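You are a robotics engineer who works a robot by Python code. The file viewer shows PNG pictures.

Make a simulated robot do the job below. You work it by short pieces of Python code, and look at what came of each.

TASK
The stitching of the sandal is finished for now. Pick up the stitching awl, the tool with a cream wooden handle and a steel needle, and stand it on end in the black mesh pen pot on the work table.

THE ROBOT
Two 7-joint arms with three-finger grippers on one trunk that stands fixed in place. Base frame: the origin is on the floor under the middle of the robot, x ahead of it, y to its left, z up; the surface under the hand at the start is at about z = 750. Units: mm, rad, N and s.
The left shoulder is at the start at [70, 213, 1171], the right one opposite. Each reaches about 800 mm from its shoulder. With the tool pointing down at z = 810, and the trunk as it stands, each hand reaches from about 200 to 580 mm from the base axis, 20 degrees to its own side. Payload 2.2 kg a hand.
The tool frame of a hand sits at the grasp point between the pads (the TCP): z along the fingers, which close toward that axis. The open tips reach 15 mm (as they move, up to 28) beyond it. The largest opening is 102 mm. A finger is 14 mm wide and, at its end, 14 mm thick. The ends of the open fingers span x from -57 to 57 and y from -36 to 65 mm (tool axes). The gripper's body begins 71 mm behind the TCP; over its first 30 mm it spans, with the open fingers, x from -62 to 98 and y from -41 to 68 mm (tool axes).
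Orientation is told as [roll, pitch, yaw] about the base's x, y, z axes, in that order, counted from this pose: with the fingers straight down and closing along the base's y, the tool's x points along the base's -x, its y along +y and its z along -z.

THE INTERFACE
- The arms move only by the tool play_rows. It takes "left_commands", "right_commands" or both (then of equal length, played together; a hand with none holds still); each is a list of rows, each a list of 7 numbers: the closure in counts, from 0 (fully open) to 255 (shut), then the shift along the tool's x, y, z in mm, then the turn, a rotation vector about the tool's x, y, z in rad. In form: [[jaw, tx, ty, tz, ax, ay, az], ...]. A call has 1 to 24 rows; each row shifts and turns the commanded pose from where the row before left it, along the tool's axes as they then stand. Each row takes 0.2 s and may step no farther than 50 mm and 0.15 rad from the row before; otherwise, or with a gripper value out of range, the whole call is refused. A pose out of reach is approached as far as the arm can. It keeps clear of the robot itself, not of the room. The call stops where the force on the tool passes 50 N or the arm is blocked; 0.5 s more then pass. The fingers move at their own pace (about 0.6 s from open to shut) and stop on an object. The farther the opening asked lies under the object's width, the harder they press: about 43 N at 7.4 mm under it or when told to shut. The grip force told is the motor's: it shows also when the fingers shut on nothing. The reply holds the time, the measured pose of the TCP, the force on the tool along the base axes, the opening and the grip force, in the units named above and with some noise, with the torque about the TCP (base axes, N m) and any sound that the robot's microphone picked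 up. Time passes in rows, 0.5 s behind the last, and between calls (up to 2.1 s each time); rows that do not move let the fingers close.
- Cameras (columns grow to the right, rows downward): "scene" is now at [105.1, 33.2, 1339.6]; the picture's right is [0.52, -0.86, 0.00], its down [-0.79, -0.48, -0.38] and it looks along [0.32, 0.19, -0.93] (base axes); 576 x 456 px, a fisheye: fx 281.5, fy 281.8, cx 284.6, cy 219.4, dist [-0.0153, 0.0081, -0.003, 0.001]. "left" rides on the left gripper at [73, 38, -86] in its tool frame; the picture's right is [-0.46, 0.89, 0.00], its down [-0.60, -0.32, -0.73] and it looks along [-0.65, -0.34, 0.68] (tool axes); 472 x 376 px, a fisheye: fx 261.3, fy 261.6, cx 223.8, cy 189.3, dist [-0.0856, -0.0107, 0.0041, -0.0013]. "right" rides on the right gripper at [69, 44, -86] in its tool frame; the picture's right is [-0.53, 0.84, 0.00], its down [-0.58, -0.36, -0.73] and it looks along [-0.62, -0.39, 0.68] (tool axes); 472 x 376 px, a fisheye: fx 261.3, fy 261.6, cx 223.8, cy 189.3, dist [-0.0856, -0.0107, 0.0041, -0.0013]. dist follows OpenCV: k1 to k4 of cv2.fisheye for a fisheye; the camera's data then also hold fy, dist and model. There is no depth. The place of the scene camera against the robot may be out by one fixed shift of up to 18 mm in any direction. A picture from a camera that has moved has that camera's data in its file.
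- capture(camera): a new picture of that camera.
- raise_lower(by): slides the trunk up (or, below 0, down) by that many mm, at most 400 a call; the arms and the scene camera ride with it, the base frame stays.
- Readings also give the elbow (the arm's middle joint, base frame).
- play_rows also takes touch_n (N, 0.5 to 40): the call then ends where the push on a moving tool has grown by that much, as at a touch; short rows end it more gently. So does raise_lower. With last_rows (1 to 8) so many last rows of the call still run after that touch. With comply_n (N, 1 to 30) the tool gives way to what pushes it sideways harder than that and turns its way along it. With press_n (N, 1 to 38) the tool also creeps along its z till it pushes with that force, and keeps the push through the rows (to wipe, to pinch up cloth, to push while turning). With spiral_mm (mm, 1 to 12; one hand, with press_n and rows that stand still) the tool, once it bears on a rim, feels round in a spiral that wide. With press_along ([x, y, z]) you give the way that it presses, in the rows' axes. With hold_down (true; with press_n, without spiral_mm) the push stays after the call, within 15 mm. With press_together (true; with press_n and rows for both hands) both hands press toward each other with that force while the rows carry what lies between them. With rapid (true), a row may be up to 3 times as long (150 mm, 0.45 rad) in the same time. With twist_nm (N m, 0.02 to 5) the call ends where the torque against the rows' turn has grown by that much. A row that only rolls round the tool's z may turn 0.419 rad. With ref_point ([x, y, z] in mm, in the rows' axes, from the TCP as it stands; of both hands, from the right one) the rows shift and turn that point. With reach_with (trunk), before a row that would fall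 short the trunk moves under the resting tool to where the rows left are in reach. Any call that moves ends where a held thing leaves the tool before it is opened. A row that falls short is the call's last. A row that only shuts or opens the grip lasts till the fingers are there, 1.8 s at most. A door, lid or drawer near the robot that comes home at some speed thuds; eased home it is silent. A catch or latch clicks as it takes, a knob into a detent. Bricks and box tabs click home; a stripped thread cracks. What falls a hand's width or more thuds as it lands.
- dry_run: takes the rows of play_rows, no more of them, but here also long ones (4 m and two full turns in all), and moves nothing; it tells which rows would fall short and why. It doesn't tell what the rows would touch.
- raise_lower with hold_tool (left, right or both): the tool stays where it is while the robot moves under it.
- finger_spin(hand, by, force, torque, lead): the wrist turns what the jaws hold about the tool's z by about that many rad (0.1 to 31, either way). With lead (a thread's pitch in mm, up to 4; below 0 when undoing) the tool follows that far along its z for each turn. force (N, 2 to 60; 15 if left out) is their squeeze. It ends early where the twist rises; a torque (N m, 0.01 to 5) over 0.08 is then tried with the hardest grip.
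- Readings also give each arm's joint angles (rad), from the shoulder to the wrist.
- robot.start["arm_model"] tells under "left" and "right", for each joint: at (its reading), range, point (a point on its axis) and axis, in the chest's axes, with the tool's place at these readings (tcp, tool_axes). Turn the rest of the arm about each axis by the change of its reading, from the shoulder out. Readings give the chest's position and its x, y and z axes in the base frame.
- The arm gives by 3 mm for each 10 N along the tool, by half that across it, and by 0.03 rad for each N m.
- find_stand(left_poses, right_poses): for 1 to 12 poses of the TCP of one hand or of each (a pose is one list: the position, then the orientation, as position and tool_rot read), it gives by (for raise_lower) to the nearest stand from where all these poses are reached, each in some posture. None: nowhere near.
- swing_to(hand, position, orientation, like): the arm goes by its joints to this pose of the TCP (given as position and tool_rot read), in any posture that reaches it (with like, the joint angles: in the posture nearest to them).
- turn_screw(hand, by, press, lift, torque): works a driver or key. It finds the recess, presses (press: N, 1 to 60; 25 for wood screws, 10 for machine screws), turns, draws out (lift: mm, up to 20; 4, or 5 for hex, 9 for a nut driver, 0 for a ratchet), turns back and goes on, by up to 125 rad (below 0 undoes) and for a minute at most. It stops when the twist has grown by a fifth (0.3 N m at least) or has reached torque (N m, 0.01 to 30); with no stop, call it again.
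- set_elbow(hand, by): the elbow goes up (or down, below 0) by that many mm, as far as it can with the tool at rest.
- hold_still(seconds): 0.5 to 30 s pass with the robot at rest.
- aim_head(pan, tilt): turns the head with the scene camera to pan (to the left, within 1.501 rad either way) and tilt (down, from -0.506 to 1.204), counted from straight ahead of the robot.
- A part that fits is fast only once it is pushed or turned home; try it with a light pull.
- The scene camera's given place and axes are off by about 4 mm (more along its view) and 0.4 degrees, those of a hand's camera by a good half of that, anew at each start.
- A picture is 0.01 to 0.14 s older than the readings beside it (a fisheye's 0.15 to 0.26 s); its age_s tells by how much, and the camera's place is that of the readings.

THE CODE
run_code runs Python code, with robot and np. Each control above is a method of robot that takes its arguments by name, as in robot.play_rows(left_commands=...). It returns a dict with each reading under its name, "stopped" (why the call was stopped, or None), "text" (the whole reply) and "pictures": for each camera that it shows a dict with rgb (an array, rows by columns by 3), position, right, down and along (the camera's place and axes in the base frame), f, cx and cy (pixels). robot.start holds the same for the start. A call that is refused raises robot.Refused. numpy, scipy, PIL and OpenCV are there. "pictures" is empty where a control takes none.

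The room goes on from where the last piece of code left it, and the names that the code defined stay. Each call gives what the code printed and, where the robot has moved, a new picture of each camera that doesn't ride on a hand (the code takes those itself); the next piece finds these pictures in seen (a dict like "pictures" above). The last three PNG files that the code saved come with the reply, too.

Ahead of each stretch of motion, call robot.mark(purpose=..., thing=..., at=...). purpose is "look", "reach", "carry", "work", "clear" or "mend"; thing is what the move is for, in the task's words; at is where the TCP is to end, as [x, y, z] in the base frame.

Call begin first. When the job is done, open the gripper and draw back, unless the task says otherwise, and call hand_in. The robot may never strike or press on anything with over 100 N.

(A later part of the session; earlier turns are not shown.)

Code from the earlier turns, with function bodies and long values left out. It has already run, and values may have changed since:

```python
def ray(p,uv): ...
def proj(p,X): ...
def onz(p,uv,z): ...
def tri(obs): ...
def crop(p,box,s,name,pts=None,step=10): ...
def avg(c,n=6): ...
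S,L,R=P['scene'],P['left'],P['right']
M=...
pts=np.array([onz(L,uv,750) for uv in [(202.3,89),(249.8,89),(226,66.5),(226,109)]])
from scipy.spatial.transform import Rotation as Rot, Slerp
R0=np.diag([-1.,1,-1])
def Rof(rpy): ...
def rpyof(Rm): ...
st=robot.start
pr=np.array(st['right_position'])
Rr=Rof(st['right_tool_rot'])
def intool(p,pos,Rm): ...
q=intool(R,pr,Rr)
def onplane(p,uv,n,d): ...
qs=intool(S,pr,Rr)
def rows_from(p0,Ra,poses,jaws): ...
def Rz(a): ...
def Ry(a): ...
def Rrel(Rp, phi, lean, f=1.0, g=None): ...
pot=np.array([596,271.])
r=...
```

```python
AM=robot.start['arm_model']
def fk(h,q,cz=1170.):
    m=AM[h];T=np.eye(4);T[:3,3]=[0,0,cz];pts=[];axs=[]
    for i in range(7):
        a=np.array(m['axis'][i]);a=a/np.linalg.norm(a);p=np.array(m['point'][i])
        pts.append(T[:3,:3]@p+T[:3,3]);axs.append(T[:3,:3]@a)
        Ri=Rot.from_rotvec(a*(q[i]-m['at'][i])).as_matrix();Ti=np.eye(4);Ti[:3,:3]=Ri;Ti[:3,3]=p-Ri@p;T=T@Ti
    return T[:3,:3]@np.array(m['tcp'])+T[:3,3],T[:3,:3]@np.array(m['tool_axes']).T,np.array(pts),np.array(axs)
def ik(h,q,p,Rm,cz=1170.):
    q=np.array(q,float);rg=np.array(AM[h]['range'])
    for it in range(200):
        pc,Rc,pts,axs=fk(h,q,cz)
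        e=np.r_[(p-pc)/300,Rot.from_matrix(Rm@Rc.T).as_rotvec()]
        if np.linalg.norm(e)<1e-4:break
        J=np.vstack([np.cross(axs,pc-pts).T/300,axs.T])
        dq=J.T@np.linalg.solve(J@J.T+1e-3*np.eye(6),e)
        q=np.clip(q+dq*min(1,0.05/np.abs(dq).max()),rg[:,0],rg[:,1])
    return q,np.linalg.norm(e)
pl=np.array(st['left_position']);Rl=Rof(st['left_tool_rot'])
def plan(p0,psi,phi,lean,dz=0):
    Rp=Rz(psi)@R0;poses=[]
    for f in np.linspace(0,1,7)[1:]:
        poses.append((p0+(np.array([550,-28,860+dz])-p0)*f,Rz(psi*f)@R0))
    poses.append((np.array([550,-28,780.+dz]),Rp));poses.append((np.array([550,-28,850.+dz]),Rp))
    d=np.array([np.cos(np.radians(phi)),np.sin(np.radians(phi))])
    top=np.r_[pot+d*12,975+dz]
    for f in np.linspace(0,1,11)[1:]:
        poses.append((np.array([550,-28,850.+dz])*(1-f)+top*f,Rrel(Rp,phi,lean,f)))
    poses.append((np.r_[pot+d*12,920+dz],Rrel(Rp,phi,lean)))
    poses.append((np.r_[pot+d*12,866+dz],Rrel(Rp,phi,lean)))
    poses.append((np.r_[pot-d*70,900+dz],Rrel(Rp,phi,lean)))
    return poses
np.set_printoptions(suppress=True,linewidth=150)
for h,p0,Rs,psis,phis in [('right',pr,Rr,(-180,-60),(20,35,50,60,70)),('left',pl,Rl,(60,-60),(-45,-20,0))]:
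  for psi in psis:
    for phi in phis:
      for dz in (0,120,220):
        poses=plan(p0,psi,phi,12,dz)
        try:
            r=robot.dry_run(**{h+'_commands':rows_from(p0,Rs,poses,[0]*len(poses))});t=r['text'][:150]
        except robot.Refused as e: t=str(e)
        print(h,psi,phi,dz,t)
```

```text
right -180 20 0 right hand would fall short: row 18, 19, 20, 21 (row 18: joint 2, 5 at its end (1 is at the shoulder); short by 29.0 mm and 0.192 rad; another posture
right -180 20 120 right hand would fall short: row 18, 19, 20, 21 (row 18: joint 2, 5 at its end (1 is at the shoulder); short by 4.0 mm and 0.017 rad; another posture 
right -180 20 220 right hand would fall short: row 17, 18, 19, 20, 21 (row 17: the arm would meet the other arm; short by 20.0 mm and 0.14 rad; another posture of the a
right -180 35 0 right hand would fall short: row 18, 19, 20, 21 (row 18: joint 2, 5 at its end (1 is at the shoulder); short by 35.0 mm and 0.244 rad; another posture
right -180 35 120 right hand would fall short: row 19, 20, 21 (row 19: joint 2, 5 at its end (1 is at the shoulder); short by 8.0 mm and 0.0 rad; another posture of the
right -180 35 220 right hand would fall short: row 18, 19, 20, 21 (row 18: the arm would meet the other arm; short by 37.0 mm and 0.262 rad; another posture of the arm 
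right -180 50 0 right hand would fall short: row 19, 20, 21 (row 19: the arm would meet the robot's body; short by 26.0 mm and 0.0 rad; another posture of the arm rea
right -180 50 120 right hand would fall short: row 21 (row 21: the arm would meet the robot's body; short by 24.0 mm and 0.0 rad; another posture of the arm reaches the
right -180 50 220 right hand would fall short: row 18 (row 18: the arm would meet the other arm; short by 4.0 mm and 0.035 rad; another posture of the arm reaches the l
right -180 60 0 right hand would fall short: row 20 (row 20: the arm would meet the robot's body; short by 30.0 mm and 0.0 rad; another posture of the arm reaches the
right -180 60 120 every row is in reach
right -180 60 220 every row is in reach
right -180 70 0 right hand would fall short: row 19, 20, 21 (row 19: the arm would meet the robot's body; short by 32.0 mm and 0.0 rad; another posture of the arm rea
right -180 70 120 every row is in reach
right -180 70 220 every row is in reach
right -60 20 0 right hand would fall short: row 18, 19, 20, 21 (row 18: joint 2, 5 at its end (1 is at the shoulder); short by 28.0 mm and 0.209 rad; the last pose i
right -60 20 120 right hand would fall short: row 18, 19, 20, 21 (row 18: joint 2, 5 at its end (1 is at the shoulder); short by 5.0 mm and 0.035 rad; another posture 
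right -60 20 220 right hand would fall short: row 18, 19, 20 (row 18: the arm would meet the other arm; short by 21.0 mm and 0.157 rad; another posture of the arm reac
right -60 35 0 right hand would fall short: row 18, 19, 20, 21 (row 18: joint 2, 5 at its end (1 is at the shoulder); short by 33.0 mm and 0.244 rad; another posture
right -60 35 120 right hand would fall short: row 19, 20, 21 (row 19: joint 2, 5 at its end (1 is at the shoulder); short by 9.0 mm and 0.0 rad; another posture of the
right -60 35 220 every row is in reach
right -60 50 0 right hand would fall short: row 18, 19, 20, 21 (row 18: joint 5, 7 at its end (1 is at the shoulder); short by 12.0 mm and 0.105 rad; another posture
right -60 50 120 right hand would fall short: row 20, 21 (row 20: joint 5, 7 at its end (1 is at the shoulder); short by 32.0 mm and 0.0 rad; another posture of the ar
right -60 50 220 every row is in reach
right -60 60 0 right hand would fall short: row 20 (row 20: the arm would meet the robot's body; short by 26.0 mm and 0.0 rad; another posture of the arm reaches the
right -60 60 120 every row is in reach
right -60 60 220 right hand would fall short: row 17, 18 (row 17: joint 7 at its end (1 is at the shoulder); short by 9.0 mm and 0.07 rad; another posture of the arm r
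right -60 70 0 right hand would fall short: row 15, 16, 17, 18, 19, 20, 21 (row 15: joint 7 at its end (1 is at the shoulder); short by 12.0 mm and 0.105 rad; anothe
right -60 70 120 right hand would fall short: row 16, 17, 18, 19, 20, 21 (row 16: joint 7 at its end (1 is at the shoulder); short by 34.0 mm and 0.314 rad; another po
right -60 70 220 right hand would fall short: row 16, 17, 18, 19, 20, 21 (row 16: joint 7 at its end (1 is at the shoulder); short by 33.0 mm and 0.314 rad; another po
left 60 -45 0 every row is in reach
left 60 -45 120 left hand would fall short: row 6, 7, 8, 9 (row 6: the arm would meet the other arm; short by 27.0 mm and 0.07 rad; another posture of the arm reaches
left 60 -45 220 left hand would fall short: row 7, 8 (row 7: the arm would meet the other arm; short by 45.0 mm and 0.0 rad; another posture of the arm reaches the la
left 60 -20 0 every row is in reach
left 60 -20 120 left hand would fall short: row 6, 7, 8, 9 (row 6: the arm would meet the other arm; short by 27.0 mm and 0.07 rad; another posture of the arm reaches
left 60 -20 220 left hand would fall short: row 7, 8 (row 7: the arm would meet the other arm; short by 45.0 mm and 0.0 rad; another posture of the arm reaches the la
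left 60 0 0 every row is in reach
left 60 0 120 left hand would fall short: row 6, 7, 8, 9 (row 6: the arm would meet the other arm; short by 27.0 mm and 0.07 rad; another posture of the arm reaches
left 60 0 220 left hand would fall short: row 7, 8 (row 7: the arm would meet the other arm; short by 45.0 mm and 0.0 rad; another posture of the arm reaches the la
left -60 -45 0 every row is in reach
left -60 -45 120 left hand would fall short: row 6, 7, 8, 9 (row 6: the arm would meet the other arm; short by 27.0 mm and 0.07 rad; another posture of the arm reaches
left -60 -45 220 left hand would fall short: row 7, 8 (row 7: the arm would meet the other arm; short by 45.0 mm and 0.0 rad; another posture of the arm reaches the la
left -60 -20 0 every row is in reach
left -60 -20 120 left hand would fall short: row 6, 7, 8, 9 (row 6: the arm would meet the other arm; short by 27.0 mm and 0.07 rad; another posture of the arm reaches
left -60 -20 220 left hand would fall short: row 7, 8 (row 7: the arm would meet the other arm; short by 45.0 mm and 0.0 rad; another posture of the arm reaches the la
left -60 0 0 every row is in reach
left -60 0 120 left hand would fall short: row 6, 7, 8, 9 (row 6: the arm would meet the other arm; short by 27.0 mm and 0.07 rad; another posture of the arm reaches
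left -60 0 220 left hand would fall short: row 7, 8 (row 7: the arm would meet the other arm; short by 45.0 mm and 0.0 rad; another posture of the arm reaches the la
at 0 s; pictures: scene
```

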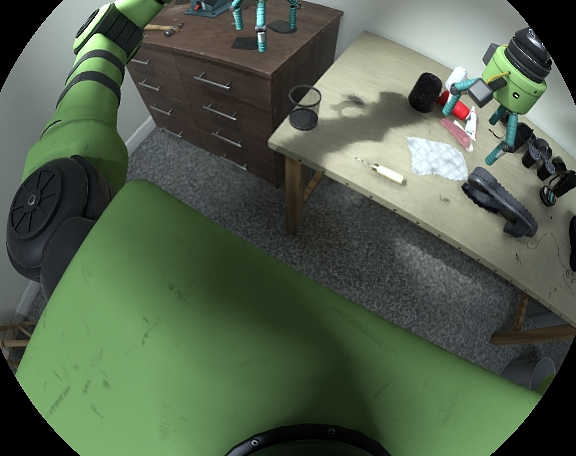

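```python
def segd(p,a,b):
    t=np.clip((p-a)@(b-a)/((b-a)@(b-a)),0,1);return np.linalg.norm(p-a-t*(b-a))
def rpts(p): return [p+R0@np.array(v) for v in [(0,58,15),(0,66,-36),(-50,-29,15),(50,-29,15),(85,55,-86),(0,60,-130)]]
for phi in (-60,-45,-25):
    q=np.array(AM['left']['at']);print('phi',phi)
    for p,Rm in plan(pl,60,phi,12):
        q,e=ik('left',q,p,Rm);_,_,pts,_=fk('left',q)
        c=[min(segd(x,pts[3],pts[5]) for x in rpts(pp)) for pp in (pr,pr+[0,-130,0])]
        print(p.round(),q.round(2),round(e,3),'elb',pts[3].round(),'wr',pts[5].round(),np.round(c))
```

```text
phi -60
[ 508.  259. 1042.] [ 1.46  0.81 -1.12  1.58  1.49 -1.94  0.92] 0.0 elb [ 297.  414. 1157.] wr [ 508.  259. 1255.] [288. 416.]
[ 516.  202. 1005.] [ 1.4   0.68 -1.16  1.58  1.44 -1.87  1.2 ] 0.0 elb [ 319.  383. 1139.] wr [ 516.  202. 1219.] [228. 357.]
[525. 144. 969.] [ 1.35  0.54 -1.2   1.52  1.37 -1.81  1.45] 0.0 elb [ 339.  344. 1121.] wr [ 525.  144. 1182.] [174. 302.]
[533.  87. 933.] [ 1.31  0.37 -1.25  1.4   1.29 -1.75  1.66] 0.0 elb [ 354.  297. 1104.] wr [ 533.   87. 1146.] [119. 242.]
[542.  29. 896.] [ 1.28  0.19 -1.28  1.21  1.22 -1.68  1.84] 0.0 elb [ 361.  242. 1090.] wr [ 542.   30. 1110.] [ 74. 186.]
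[550. -28. 860.] [ 1.25 -0.03 -1.31  0.92  1.15 -1.58  1.95] 0.0 elb [ 357.  175. 1082.] wr [ 550.  -28. 1074.] [ 47. 142.]
[550. -28. 780.] [ 1.14 -0.12 -1.36  0.69  1.1  -1.4   1.85] 0.0 elb [ 342.  150. 1053.] wr [550. -28. 994.] [ 70. 159.]
[550. -28. 850.] [ 1.24 -0.04 -1.32  0.9   1.14 -1.56  1.94] 0.0 elb [ 356.  173. 1078.] wr [ 550.  -28. 1064.] [ 45. 143.]
[555.   1. 862.] [ 1.19  0.16 -1.26  1.17  1.15 -1.5   2.03] 0.0 elb [ 354.  235. 1067.] wr [ 541.   26. 1074.] [ 77. 187.]
[560.  30. 875.] [ 1.14  0.33 -1.19  1.35  1.16 -1.43  2.07] 0.0 elb [ 342.  284. 1058.] wr [ 532.   80. 1081.] [113. 234.]
[566.  59. 888.] [ 1.09  0.47 -1.11  1.47  1.19 -1.33  2.07] 0.0 elb [ 324.  326. 1051.] wr [ 523.  132. 1083.] [157. 284.]
[571.  87. 900.] [ 1.02  0.59 -1.03  1.55  1.25 -1.23  2.03] 0.0 elb [ 303.  361. 1044.] wr [ 516.  183. 1083.] [206. 334.]
[576. 116. 912.] [ 0.95  0.7  -0.94  1.58  1.35 -1.12  1.97] 0.0 elb [ 280.  389. 1040.] wr [ 509.  233. 1078.] [254. 383.]
[581. 145. 925.] [ 0.87  0.78 -0.84  1.58  1.48 -1.02  1.86] 0.0 elb [ 258.  410. 1036.] wr [ 503.  280. 1071.] [301. 430.]
[586. 174. 938.] [ 0.79  0.83 -0.74  1.54  1.66 -0.96  1.72] 0.0 elb [ 239.  423. 1031.] wr [ 499.  325. 1061.] [347. 476.]
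[592. 203. 950.] [ 0.71  0.85 -0.62  1.47  1.84 -0.94  1.55] 0.0 elb [ 225.  429. 1025.] wr [ 497.  367. 1049.] [390. 519.]
[597. 232. 962.] [ 0.65  0.84 -0.51  1.36  2.02 -0.99  1.4 ] 0.0 elb [ 218.  429. 1017.] wr [ 496.  406. 1035.] [431. 559.]
[602. 261. 975.] [ 0.63  0.81 -0.41  1.23  2.16 -1.07  1.28] 0.0 elb [ 218.  424. 1010.] wr [ 498.  441. 1019.] [467. 595.]
[602. 261. 920.] [ 0.59  0.73 -0.41  1.09  2.17 -1.1   1.12] 0.0 elb [221. 406. 992.] wr [498. 441. 964.] [471. 597.]
[602. 261. 866.] [ 0.6   0.64 -0.41  0.88  2.18 -1.16  0.94] 0.0 elb [233. 384. 980.] wr [498. 441. 910.] [470. 592.]
[561. 332. 900.] [ 0.5   0.82 -0.32  0.98  2.27 -1.26  0.98] 0.0 elb [195. 428. 997.] wr [457. 512. 944.] [528. 644.]
phi -45
[ 508.  259. 1042.] [ 1.46  0.81 -1.12  1.58  1.49 -1.94  0.92] 0.0 elb [ 297.  414. 1157.] wr [ 508.  259. 1255.] [288. 416.]
[ 516.  202. 1005.] [ 1.4   0.68 -1.16  1.58  1.44 -1.87  1.2 ] 0.0 elb [ 319.  383. 1139.] wr [ 516.  202. 1219.] [228. 357.]
[525. 144. 969.] [ 1.35  0.54 -1.2   1.52  1.37 -1.81  1.45] 0.0 elb [ 339.  344. 1121.] wr [ 525.  144. 1182.] [174. 302.]
[533.  87. 933.] [ 1.31  0.37 -1.25  1.4   1.29 -1.75  1.66] 0.0 elb [ 354.  297. 1104.] wr [ 533.   87. 1146.] [119. 242.]
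[542.  29. 896.] [ 1.28  0.19 -1.28  1.21  1.22 -1.68  1.84] 0.0 elb [ 361.  242. 1090.] wr [ 542.   30. 1110.] [ 74. 186.]
[550. -28. 860.] [ 1.25 -0.03 -1.31  0.92  1.15 -1.58  1.95] 0.0 elb [ 357.  175. 1082.] wr [ 550.  -28. 1074.] [ 47. 142.]
[550. -28. 780.] [ 1.14 -0.12 -1.36  0.69  1.1  -1.4   1.85] 0.0 elb [ 342.  150. 1053.] wr [550. -28. 994.] [ 70. 159.]
[550. -28. 850.] [ 1.24 -0.04 -1.32  0.9   1.14 -1.56  1.94] 0.0 elb [ 356.  173. 1078.] wr [ 550.  -28. 1064.] [ 45. 143.]
[555.   1. 862.] [ 1.19  0.16 -1.27  1.19  1.12 -1.51  2.09] 0.0 elb [ 354.  235. 1067.] wr [ 535.   22. 1074.] [ 69. 181.]
[561.  30. 875.] [ 1.15  0.33 -1.22  1.4   1.09 -1.43  2.18] 0.0 elb [ 342.  286. 1058.] wr [ 520.   71. 1081.] [101. 224.]
[566.  59. 888.] [ 1.09  0.48 -1.15  1.55  1.07 -1.33  2.23] 0.0 elb [ 324.  329. 1051.] wr [ 506.  119. 1083.] [142. 269.]
[572.  88. 900.] [ 1.02  0.61 -1.08  1.66  1.08 -1.21  2.26] 0.0 elb [ 300.  366. 1045.] wr [ 494.  167. 1083.] [187. 316.]
[577. 117. 912.] [ 0.95  0.73 -1.    1.72  1.11 -1.07  2.26] 0.0 elb [ 275.  396. 1041.] wr [ 482.  212. 1078.] [233. 362.]
[583. 146. 925.] [ 0.86  0.83 -0.92  1.75  1.19 -0.91  2.23] 0.0 elb [ 248.  421. 1040.] wr [ 473.  256. 1071.] [278. 407.]
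[588. 175. 938.] [ 0.78  0.92 -0.84  1.74  1.33 -0.75  2.14] 0.0 elb [ 224.  439. 1040.] wr [ 465.  299. 1061.] [321. 450.]
[594. 204. 950.] [ 0.68  0.97 -0.75  1.7   1.55 -0.62  1.97] 0.0 elb [ 204.  451. 1039.] wr [ 460.  338. 1049.] [363. 491.]
[599. 233. 962.] [ 0.57  0.98 -0.61  1.62  1.84 -0.58  1.72] 0.0 elb [ 188.  454. 1029.] wr [ 457.  376. 1035.] [402. 530.]
[604. 263. 975.] [ 0.47  0.92 -0.43  1.52  2.08 -0.64  1.5 ] 0.0 elb [ 179.  447. 1011.] wr [ 457.  410. 1019.] [439. 566.]
[604. 263. 920.] [ 0.4   0.82 -0.39  1.4   2.12 -0.68  1.31] 0.0 elb [178. 426. 983.] wr [457. 410. 964.] [448. 575.]
[604. 263. 866.] [ 0.38  0.71 -0.36  1.24  2.15 -0.74  1.12] 0.0 elb [182. 401. 960.] wr [457. 410. 910.] [462. 586.]
[547. 320. 900.] [ 0.13  0.91 -0.18  1.45  2.28 -0.78  1.14] 0.0 elb [123. 448. 985.] wr [399. 468. 944.] [515. 641.]
phi -25
[ 508.  259. 1042.] [ 1.46  0.81 -1.12  1.58  1.49 -1.94  0.92] 0.0 elb [ 297.  414. 1157.] wr [ 508.  259. 1255.] [288. 416.]
[ 516.  202. 1005.] [ 1.4   0.68 -1.16  1.58  1.44 -1.87  1.2 ] 0.0 elb [ 319.  383. 1139.] wr [ 516.  202. 1219.] [228. 357.]
[525. 144. 969.] [ 1.35  0.54 -1.2   1.52  1.37 -1.81  1.45] 0.0 elb [ 339.  344. 1121.] wr [ 525.  144. 1182.] [174. 302.]
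[533.  87. 933.] [ 1.31  0.37 -1.25  1.4   1.29 -1.75  1.66] 0.0 elb [ 354.  297. 1104.] wr [ 533.   87. 1146.] [119. 242.]
[542.  29. 896.] [ 1.28  0.19 -1.28  1.21  1.22 -1.68  1.84] 0.0 elb [ 361.  242. 1090.] wr [ 542.   30. 1110.] [ 74. 186.]
[550. -28. 860.] [ 1.25 -0.03 -1.31  0.92  1.15 -1.58  1.95] 0.0 elb [ 357.  175. 1082.] wr [ 550.  -28. 1074.] [ 47. 142.]
[550. -28. 780.] [ 1.14 -0.12 -1.36  0.69  1.1  -1.4   1.85] 0.0 elb [ 342.  150. 1053.] wr [550. -28. 994.] [ 70. 159.]
[550. -28. 850.] [ 1.24 -0.04 -1.32  0.9   1.14 -1.56  1.94] 0.0 elb [ 356.  173. 1078.] wr [ 550.  -28. 1064.] [ 45. 143.]
[556.   1. 862.] [ 1.2   0.15 -1.29  1.21  1.08 -1.52  2.15] 0.0 elb [ 355.  232. 1068.] wr [ 530.   14. 1074.] [ 60. 172.]
[561.  31. 875.] [ 1.16  0.31 -1.26  1.43  1.01 -1.46  2.31] 0.0 elb [ 345.  281. 1061.] wr [ 509.   55. 1081.] [ 83. 207.]
[567.  60. 888.] [ 1.11  0.46 -1.21  1.6   0.93 -1.38  2.44] 0.0 elb [ 328.  322. 1054.] wr [ 490.   96. 1083.] [118. 246.]
[573.  90. 900.] [ 1.05  0.59 -1.16  1.74  0.86 -1.28  2.55] 0.0 elb [ 306.  359. 1048.] wr [ 473.  136. 1083.] [158. 286.]
[578. 119. 912.] [ 0.98  0.71 -1.09  1.83  0.8  -1.16  2.64] 0.0 elb [ 281.  391. 1044.] wr [ 457.  176. 1078.] [199. 327.]
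[584. 148. 925.] [ 0.89  0.82 -1.02  1.89  0.74 -1.    2.73] 0.0 elb [ 253.  417. 1041.] wr [ 443.  214. 1071.] [239. 367.]
[590. 178. 938.] [ 0.79  0.92 -0.94  1.92  0.7  -0.82  2.82] 0.0 elb [ 225.  439. 1040.] wr [ 432.  251. 1061.] [279. 406.]
[596. 207. 950.] [ 0.68  1.   -0.85  1.91  0.67 -0.63  2.91] 0.0 elb [ 200.  455. 1041.] wr [ 424.  287. 1049.] [318. 444.]
[601. 237. 962.] [ 0.58  1.05 -0.76  1.88  0.66 -0.42  3.  ] 0.0 elb [ 179.  465. 1040.] wr [ 419.  322. 1035.] [354. 480.]
[607. 266. 975.] [ 0.47  1.07 -0.65  1.81  0.73 -0.21  3.  ] 0.0 elb [ 163.  469. 1036.] wr [ 418.  354. 1019.] [388. 515.]
[607. 266. 920.] [ 0.41  0.99 -0.69  1.69  0.68 -0.09  2.96] 0.0 elb [ 162.  456. 1013.] wr [418. 354. 964.] [398. 524.]
[607. 266. 866.] [ 0.4   0.92 -0.77  1.54  0.65  0.04  2.93] 0.0 elb [166. 442. 995.] wr [418. 354. 910.] [415. 536.]
[533. 301. 900.] [-0.04  1.11 -0.38  1.85  0.68  0.03  2.93] 0.0 elb [  90.  478. 1024.] wr [343. 389. 944.] [454. 575.]
at 0 s; pictures: none, as the robot has not moved
```

```python
def ease(n,ramp=0.3):
    t=(np.arange(n)+.5)/n;v=np.minimum(1,np.minimum(t,1-t)/ramp);return np.cumsum(v)/v.sum()
def bez(cp,f):
    cp=[np.array(c,float) for c in cp]
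    while len(cp)>1: cp=[a*(1-f)+b*f for a,b in zip(cp[:-1],cp[1:])]
    return cp[0]
def bez_arc(cp,fs):
    t=np.linspace(0,1,400);pts=np.array([bez(cp,x) for x in t]);s=np.r_[0,np.cumsum(np.linalg.norm(np.diff(pts,axis=0),axis=1))]
    return [bez(cp,np.interp(f*s[-1],s,t)) for f in fs]
n=15;fs=ease(n)
pre=np.array([550,-28,835.])
ps=bez_arc([pl,[550,-28,960],pre],fs)
poses=[(p,Rz(60*f)@R0) for p,f in zip(ps,fs)]
lr=rows_from(pl,Rl,poses,[round(75*f) for f in fs])
fr=np.r_[ease(8),np.ones(n-8)]
rr=rows_from(pr,Rr,[(pr+np.array([0,-130,0])*f,Rr) for f in fr],[0]*n)
print(np.round(np.linalg.norm(np.array(lr)[:,1:4],axis=1)))
d=robot.dry_run(left_commands=lr,right_commands=rr);print(d['text'])
if 'every row' in d['text']:
    robot.mark(purpose='reach',thing='stitching awl',at=[550,-28,780])
    r=robot.play_rows(left_commands=lr,right_commands=rr);print(r['text'])
    cp,cR=poses[-1]
    L1=avg('left',4)
    crop(L1,(0,0,472,376),2,'a.png',step=50)
```

```text
[ 5. 14. 23. 33. 42. 42. 42. 42. 42. 42. 42. 33. 23. 14.  5.]
every row is in reach
time: 3.6
left_position: [550.8, -24.7, 834.7]
left_tool_rot: [0.002, 0.001, 1.043]
left_ft_force: [-0.7, 0.0, -0.3]
left_ft_torque: [-0.03, -0.01, -0.03]
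left_opening: 69.8
left_gripper_force: 0.1
left_joint angles: [1.309, -0.035, -1.541, 0.869, 1.346, -1.433, 1.958]
left_elbow: [358.7, 174.3, 1091.5]
right_position: [483.9, -214.0, 1077.0]
right_tool_rot: [0.0, 0.001, 0.0]
right_ft_force: [0.1, -0.2, 0.6]
right_ft_torque: [0.05, 0.03, 0.03]
right_opening: 99.5
right_gripper_force: 0.1
right_joint angles: [1.763, 0.794, -1.44, 1.677, -1.403, 1.82, -2.227]
right_elbow: [296.9, -410.2, 1218.0]
left joints allow a turn about the tool's z of: [4.887, -1.047]
right joints allow a turn about the tool's z of: [5.236, -0.698]
trunk travel left (down, up): [-709.0, 231.0]
chest position: [-0.6, -0.3, 1169.8]
chest axes: [[1.0, 0.0, 0.0001], [0.0, 1.0, 0.0], [-0.0001, 0.0, 1.0]]
head pan, tilt: [0.543, 1.183]
at 4 s; pictures: scene, a.png
```

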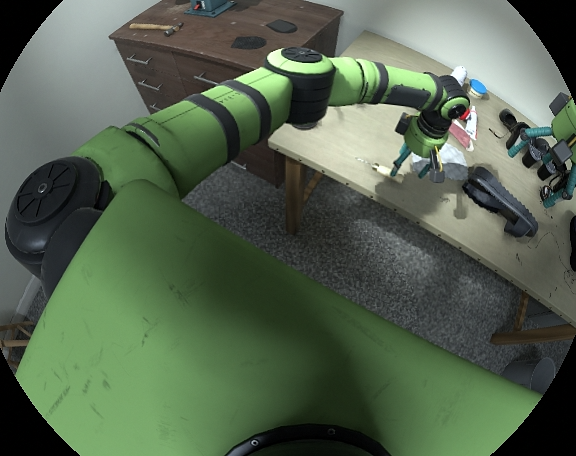

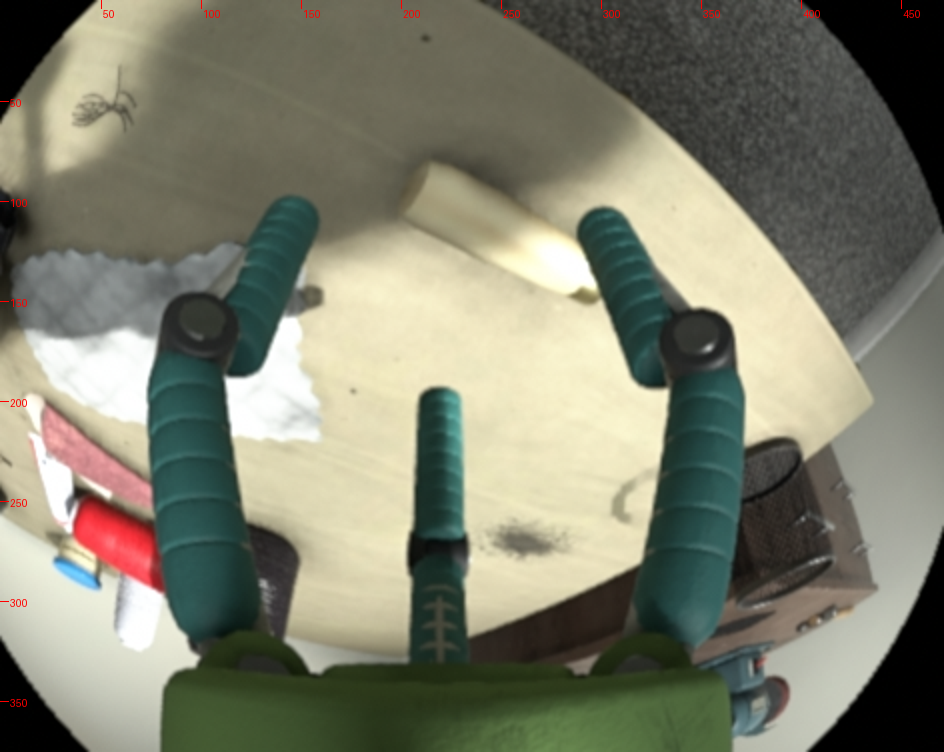

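```python
print(L1['position'])
S1=avg('scene',4);R1=avg('right',4)
ax=np.array([[550,y,761] for y in range(-40,100,10)])
crop(L1,(185,65,315,170),8,'a.png',pts=proj(L1,ax))
crop(L1,(350,200,450,320),8,'b.png')
crop(R1,(250,0,472,200),5,'c.png')
print('spot',tri([(L1,(212.5,19)),(R,(242,35))]))
print('spot2',tri([(L1,(176.3,195.3)),(R,(312.5,95.7))]))
print('cloth',tri([(L1,(160,219)),(R,(320,115))]))
print('corner',tri([(L1,(436,200)),(L,(219.7,20))]))
```

```text
[480.1 -70.2 921.5]
spot (array([504.28780205, -63.13721465, 752.43947615]), [array([0.1, 0.4]), array([-0.2, -0.1])])
spot2 (array([662.71540669,  -9.31722697, 754.8236033 ]), [array([ 0.5, -0.1]), array([-0.1,  0.2])])
cloth (array([706.14058279, -10.61014617, 757.37768013]), [array([-0.4,  0. ]), array([ 0.1, -0.2])])
corner (array([480.63091207, 322.28566876, 745.38717083]), [array([ 1.7, -2.1]), array([1.5, 2.3])])
at 4 s; pictures: a.png, b.png, c.png
```

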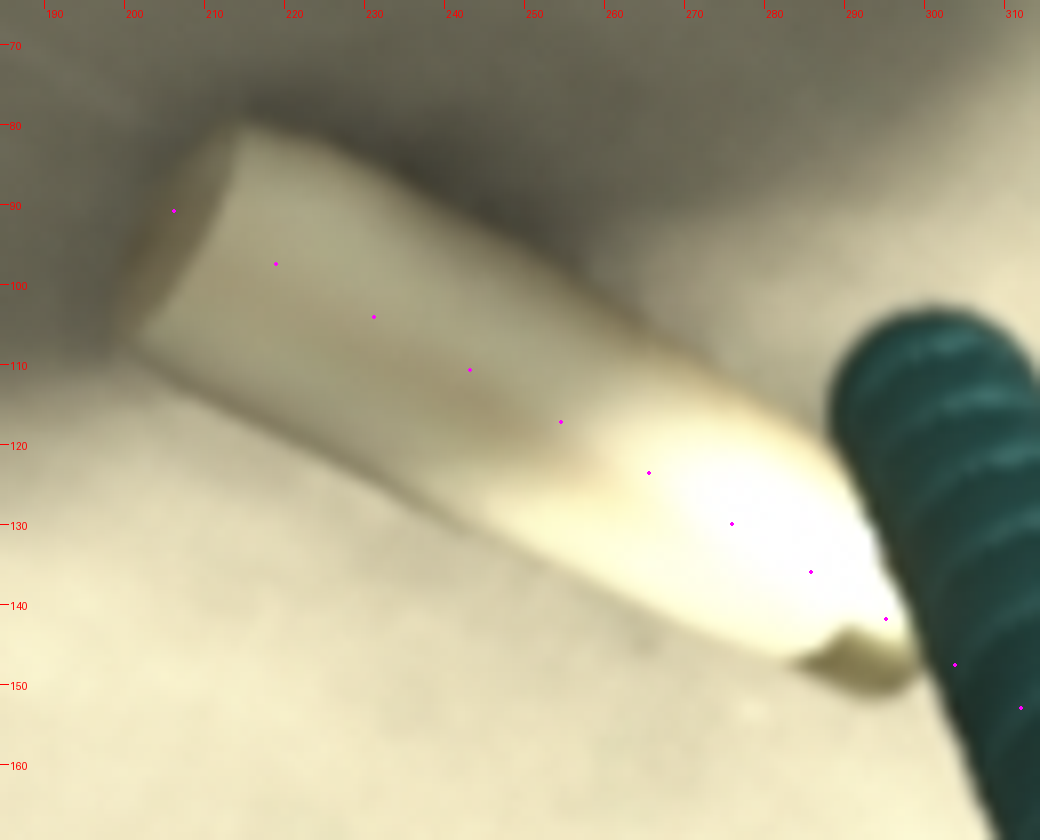

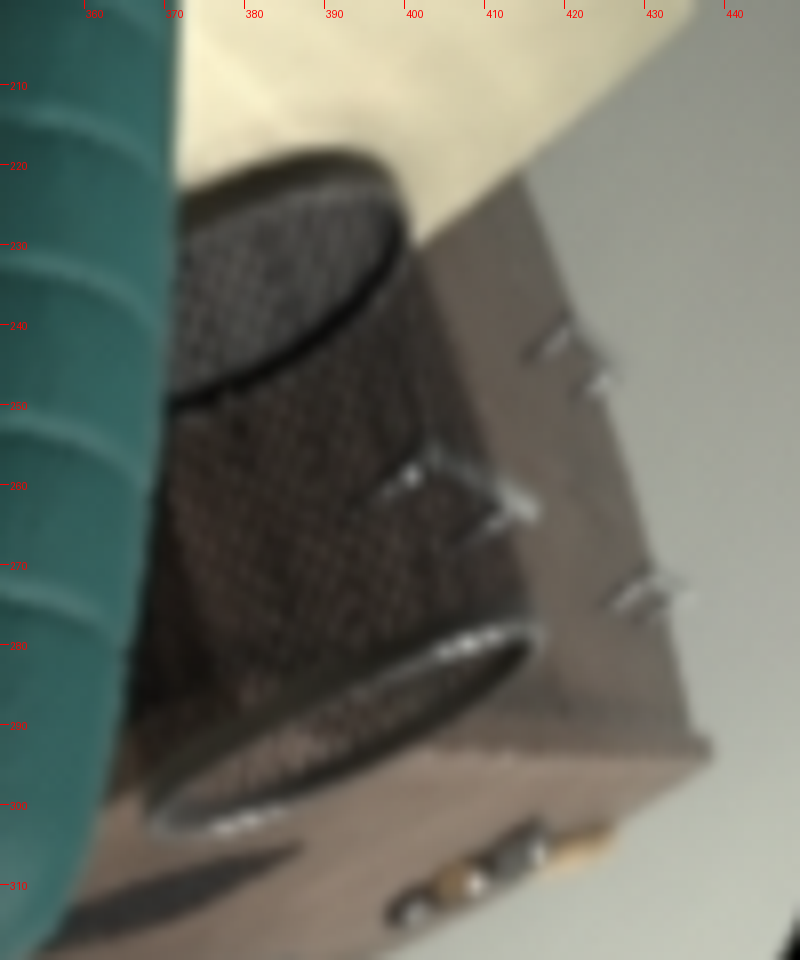

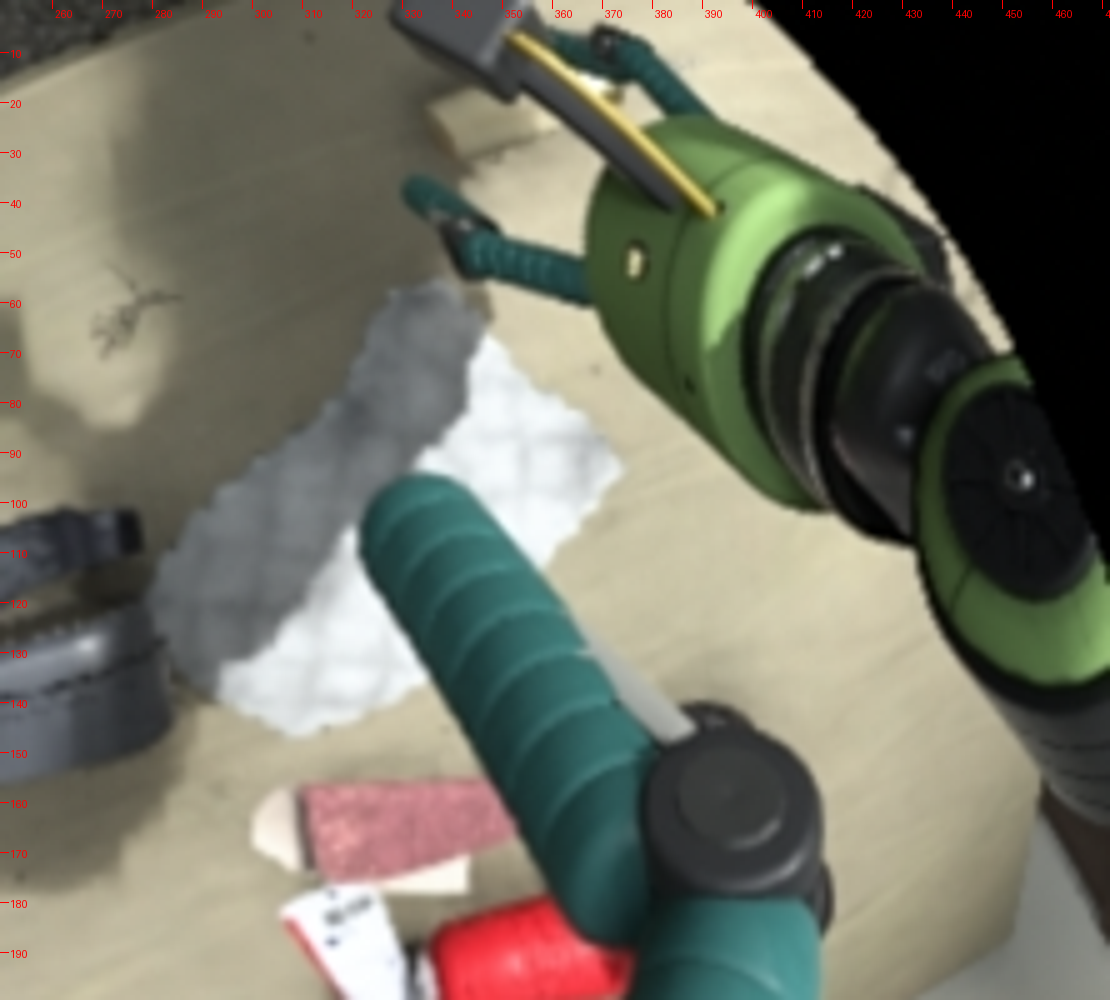

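```python
from scipy.optimize import least_squares
for z in (760,762,764):
    print(z)
    for a,b in [((214,79.3),(198.5,107)),((240,90),(224,122.5)),((266,105),(251,135)),((287,120),(276,145))]:
        A,B=onz(L1,a,z),onz(L1,b,z);m=onz(L1,(np.array(a)+b)/2,z)
        # radius = distance of the edge rays from the axis
        u=np.array([-0.03,1,0]);rs=[]
        for uv in (a,b):
            v=ray(L1,uv);nn=np.cross(u,v);nn/=np.linalg.norm(nn);rs.append((m-L1['position'])@nn)
        print(m.round(1),np.round(rs,1))
print('butt',tri([(L1,(206.2,93)),(R,(270,52.5))]))
def fitcirc(obs,x0):
    t=np.linspace(0,2*np.pi,1500)
    def res(x):
        C=np.c_[x[0]+x[3]*np.cos(t),x[1]+x[3]*np.sin(t),np.full_like(t,x[2])]
        out=[]
        for p,uvs in obs:
            pp=proj(p,C)
            out+=[np.linalg.norm(pp-uv,axis=1).min() for uv in uvs]
        return out
    s=least_squares(res,x0,diff_step=1e-4);return s.x.round(1),np.round(s.fun,1)
rimL=[(198.3,114),(254.7,113),(226,89.8),(226,136.8)];rimL1=[(416,278.5),(368,301.5),(390,286.3),(395,294.3),(408,279.7),(379,302.3)]
print(fitcirc([(L,rimL),(L1,rimL1)],[596,271,843,40]))
print(fitcirc([(L,rimL),(L1,rimL1),(S,[(289,95),(320,96),(304.5,85.3),(304.5,105.5)])],[596,271,843,40]))
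r=robot.capture(camera='left');print(r['text'])
```

```text
760
[552.  -38.9 760. ] [-11.2  11. ]
[551.7 -18.3 760. ] [-13.1  13. ]
[550.8   4.2 760. ] [-12.6  12.5]
[549.9  25.6 760. ] [-10.7  10.6]
762
[551.1 -39.3 762. ] [-11.   10.9]
[550.8 -19.  762. ] [-12.9  12.8]
[549.9   3.2 762. ] [-12.4  12.3]
[549.   24.4 762. ] [-10.5  10.5]
764
[550.2 -39.7 764. ] [-10.9  10.8]
[549.9 -19.6 764. ] [-12.8  12.6]
[549.1   2.3 764. ] [-12.3  12.2]
[548.1  23.2 764. ] [-10.4  10.4]
butt (array([550.0693812 , -39.76696474, 763.97302716]), [array([ 0.1, -0. ]), array([-0.,  0.])])
(array([593.9, 272.5, 846.6,  40. ]), array([0.1, 0.6, 1.4, 2.1, 1.6, 1.9, 0.3, 0.6, 1.9, 1.2]))
(array([594.1, 271.8, 846.5,  39.9]), array([0.1, 0.1, 1.7, 2.3, 1.4, 1.7, 0.5, 0.5, 2. , 1.3, 1.2, 0.8, 0.6, 0.4]))
taken
at 4 s; pictures: none, as the robot has not moved
```

```python
cp=np.array([550.2,-25.4,835.]);cR=Rz(59.8)@R0
Rp=Rz(61.5)@R0;gp=np.array([550.0,-23.8,782.])
fs=ease(6,0.4)
poses=[(cp+(gp-cp)*f,Rz(59.8+1.7*f)@R0) for f in fs]+[(gp,Rp)]*4
jaws=[round(75+45*f) for f in fs]+[150,175,196,196]
robot.mark(purpose='reach',thing='stitching awl',at=list(gp))
r=robot.play_rows(left_commands=rows_from(cp,cR,poses,jaws));print(r['text'])
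cp,cR=gp,Rp
L2=avg('left',4);r2=r
crop(L2,(0,0,472,376),2,'a.png',step=50)
```

```text
time: 7.1
left_position: [548.8, -27.0, 784.3]
left_tool_rot: [0.004, 0.0, 1.08]
left_ft_force: [-0.1, 0.1, -1.1]
left_mean force: [0.1, 0.2, 0.01]
left_ft_torque: [-0.01, -0.01, 0.0]
left_opening: 26.5
left_gripper_force: 24.7
left_joint angles: [1.22, -0.094, -1.553, 0.719, 1.3, -1.347, 1.92]
left_elbow: [350.6, 157.0, 1066.9]
right_position: [484.0, -214.1, 1076.9]
right_tool_rot: [0.0, 0.001, 0.0]
right_ft_force: [0.0, -0.3, -0.3]
right_mean force: [-0.04, 0.19, 0.05]
right_ft_torque: [-0.01, 0.0, 0.03]
right_opening: 99.5
right_gripper_force: 0.0
right_joint angles: [1.763, 0.794, -1.44, 1.677, -1.403, 1.82, -2.227]
right_elbow: [296.9, -410.2, 1218.0]
left joints allow a turn about the tool's z of: [4.887, -1.047]
trunk travel left (down, up): [-709.0, 231.0]
chest position: [-0.5, -0.3, 1169.8]
chest axes: [[1.0, 0.0, 0.0], [0.0, 1.0, 0.0], [0.0, 0.0, 1.0]]
head pan, tilt: [0.543, 1.183]
at 7 s; pictures: scene, a.png
```

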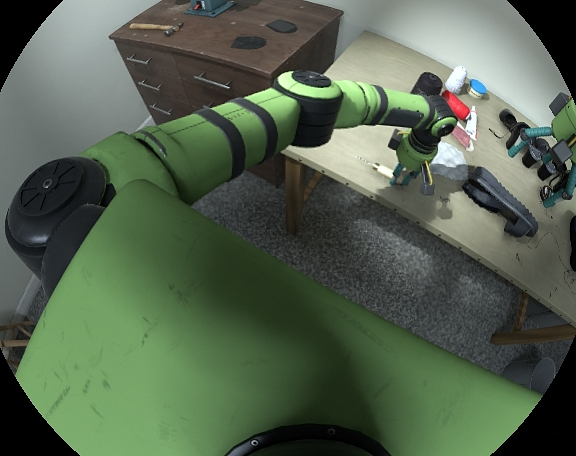

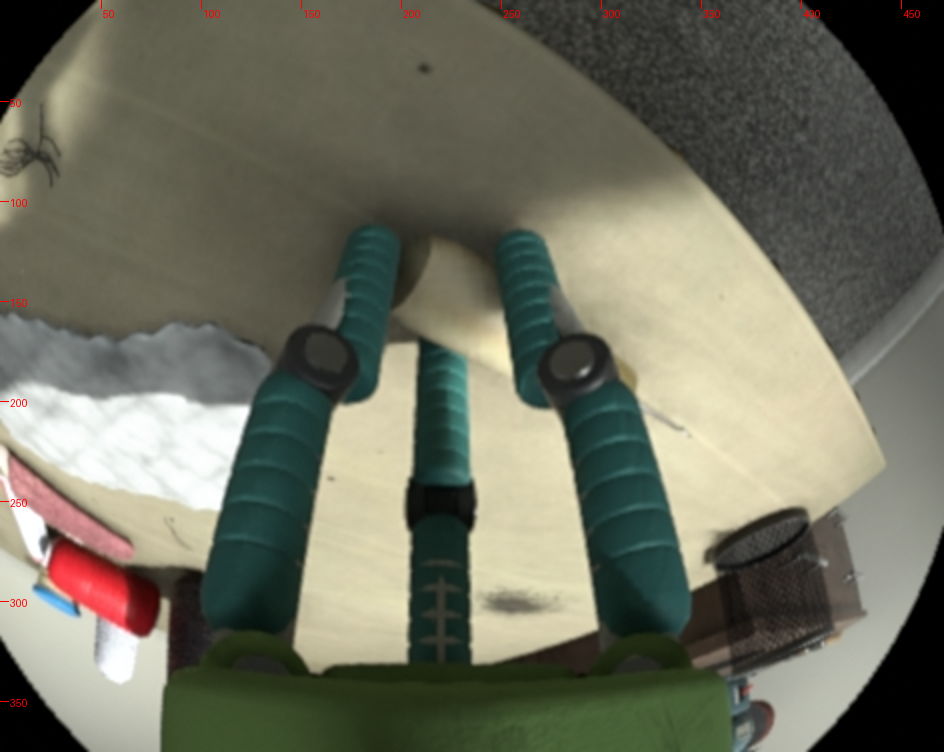

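```python
print(L2['position'])
S2=avg('scene',4);R2=avg('right',4)
crop(L2,(150,95,360,235),5,'a.png')
t=np.linspace(0,2*np.pi,40)
circ=lambda x,y,z,rr:np.c_[x+rr*np.cos(t),y+rr*np.sin(t),np.full_like(t,z)]
crop(L2,(340,220,450,350),8,'b.png',pts=np.r_[proj(L2,circ(594,272,846.5,40)),proj(L2,circ(594,272,751,41))])
crop(R2,(290,0,400,70),9,'c.png')
print('spot',tri([(L1,(212.5,19)),(L2,(212,33.8)),(R,(242,35))]))
print('tip',onz(L2,(345,217.5),762),onz(L2,(345,217.5),764))
```

```text
[480.2 -71.3 870.2]
spot (array([503.00164858, -62.83562119, 757.00354129]), [array([1.3, 0. ]), array([-2.2,  1. ]), array([-0.3, -0.2])])
tip [549.80595056  88.99983888 762.        ] [548.5193341   86.03681043 764.        ]
at 7 s; pictures: a.png, b.png, c.png
```

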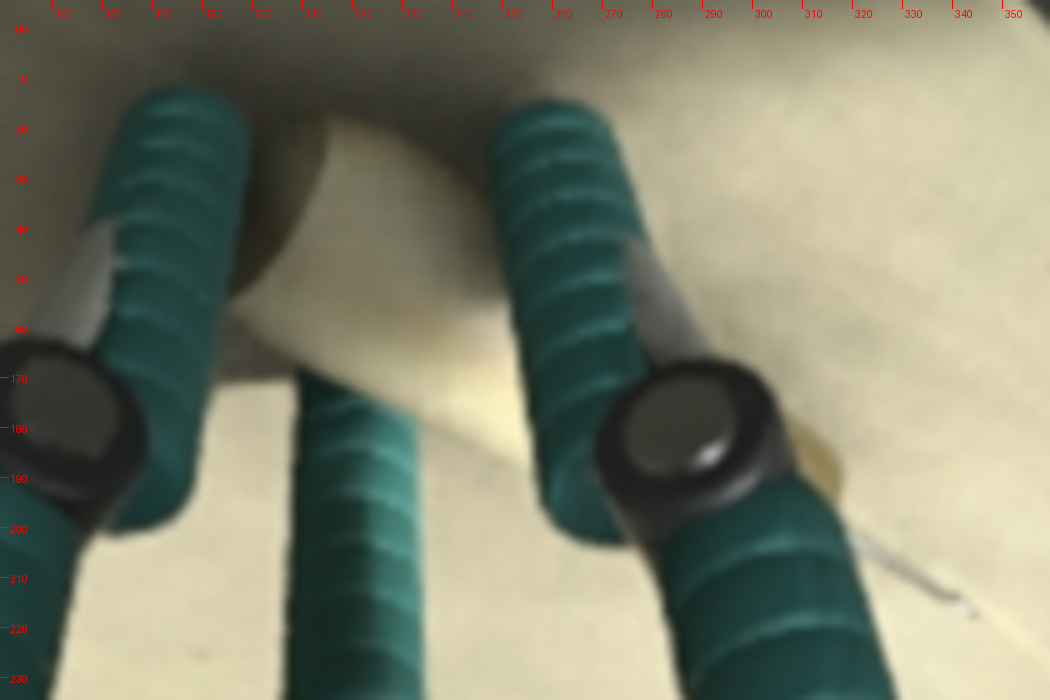

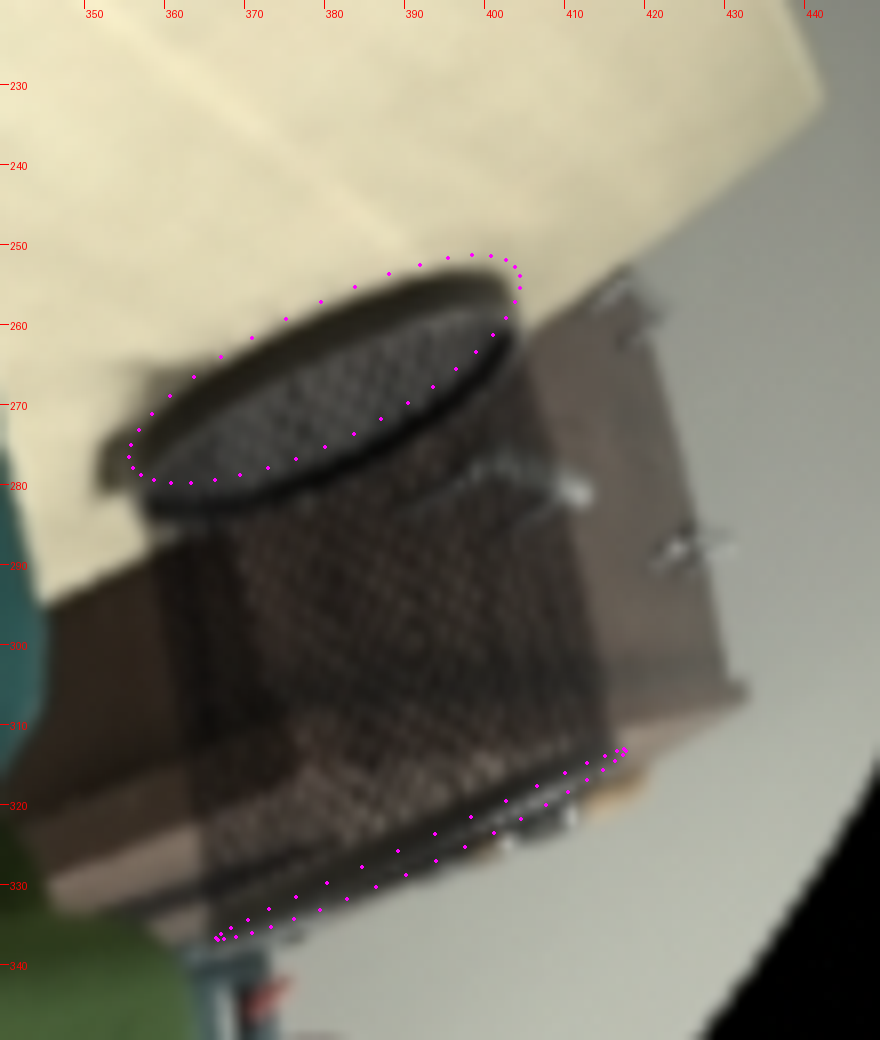

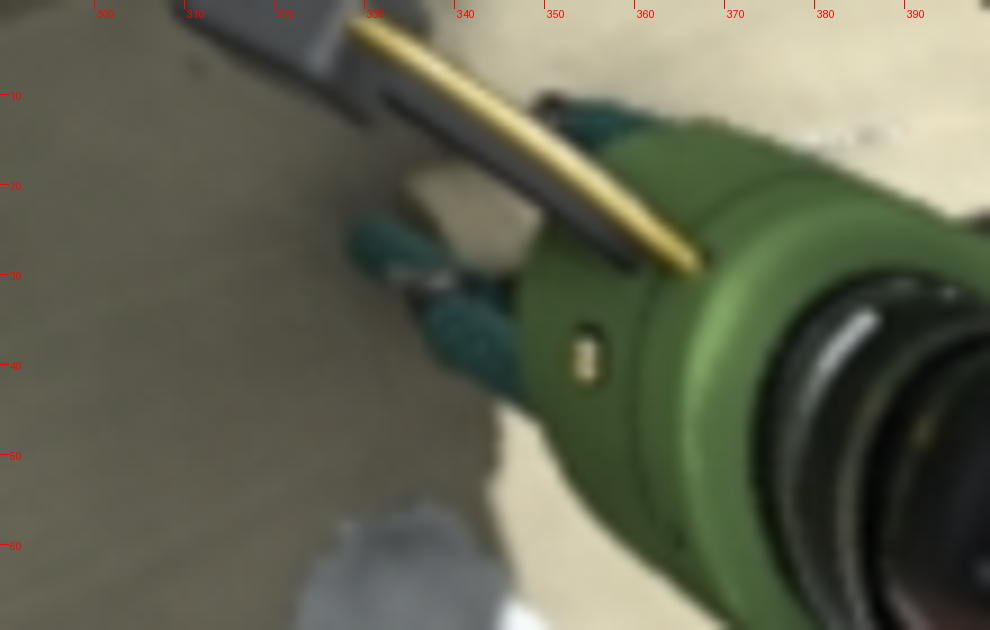

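```python
Rf=Rz(-50)@Ry(-80)@Rz(50)@Rz(38.5)@Rp
robot.mark(purpose='carry',thing='stitching awl',at=[598,267,880])
up=cp+[0,4,50]
poses=[(cp+(up-cp)*f,cR) for f in ease(4,0.4)]
r=robot.play_rows(left_commands=rows_from(cp,cR,poses,[196]*4));print(r['text'])
cp=up
L3=avg('left',4)
crop(L3,(150,95,360,235),5,'a.png')
```

```text
time: 8.4
left_position: [548.2, -21.6, 832.9]
left_tool_rot: [0.004, 0.0, 1.08]
left_ft_force: [0.7, -0.3, 0.1]
left_ft_torque: [0.02, -0.03, -0.02]
left_opening: 26.5
left_gripper_force: 24.8
left_joint angles: [1.307, -0.014, -1.55, 0.897, 1.349, -1.429, 2.004]
left_elbow: [359.7, 177.5, 1091.1]
right_position: [484.0, -214.2, 1076.8]
right_tool_rot: [0.0, 0.001, 0.0]
right_ft_force: [0.8, 1.0, 0.2]
right_ft_torque: [0.0, 0.02, 0.02]
right_opening: 99.5
right_gripper_force: 0.1
right_joint angles: [1.761, 0.796, -1.442, 1.679, -1.405, 1.817, -2.227]
right_elbow: [299.3, -407.3, 1218.0]
left joints allow a turn about the tool's z of: [4.887, -1.047]
trunk travel left (down, up): [-709.0, 231.0]
chest position: [0.7, -0.0, 1170.8]
chest axes: [[1.0, 0.0, 0.0], [0.0, 1.0, 0.0001], [0.0, -0.0001, 1.0]]
head pan, tilt: [0.543, 1.183]
at 8 s; pictures: scene, a.png
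```

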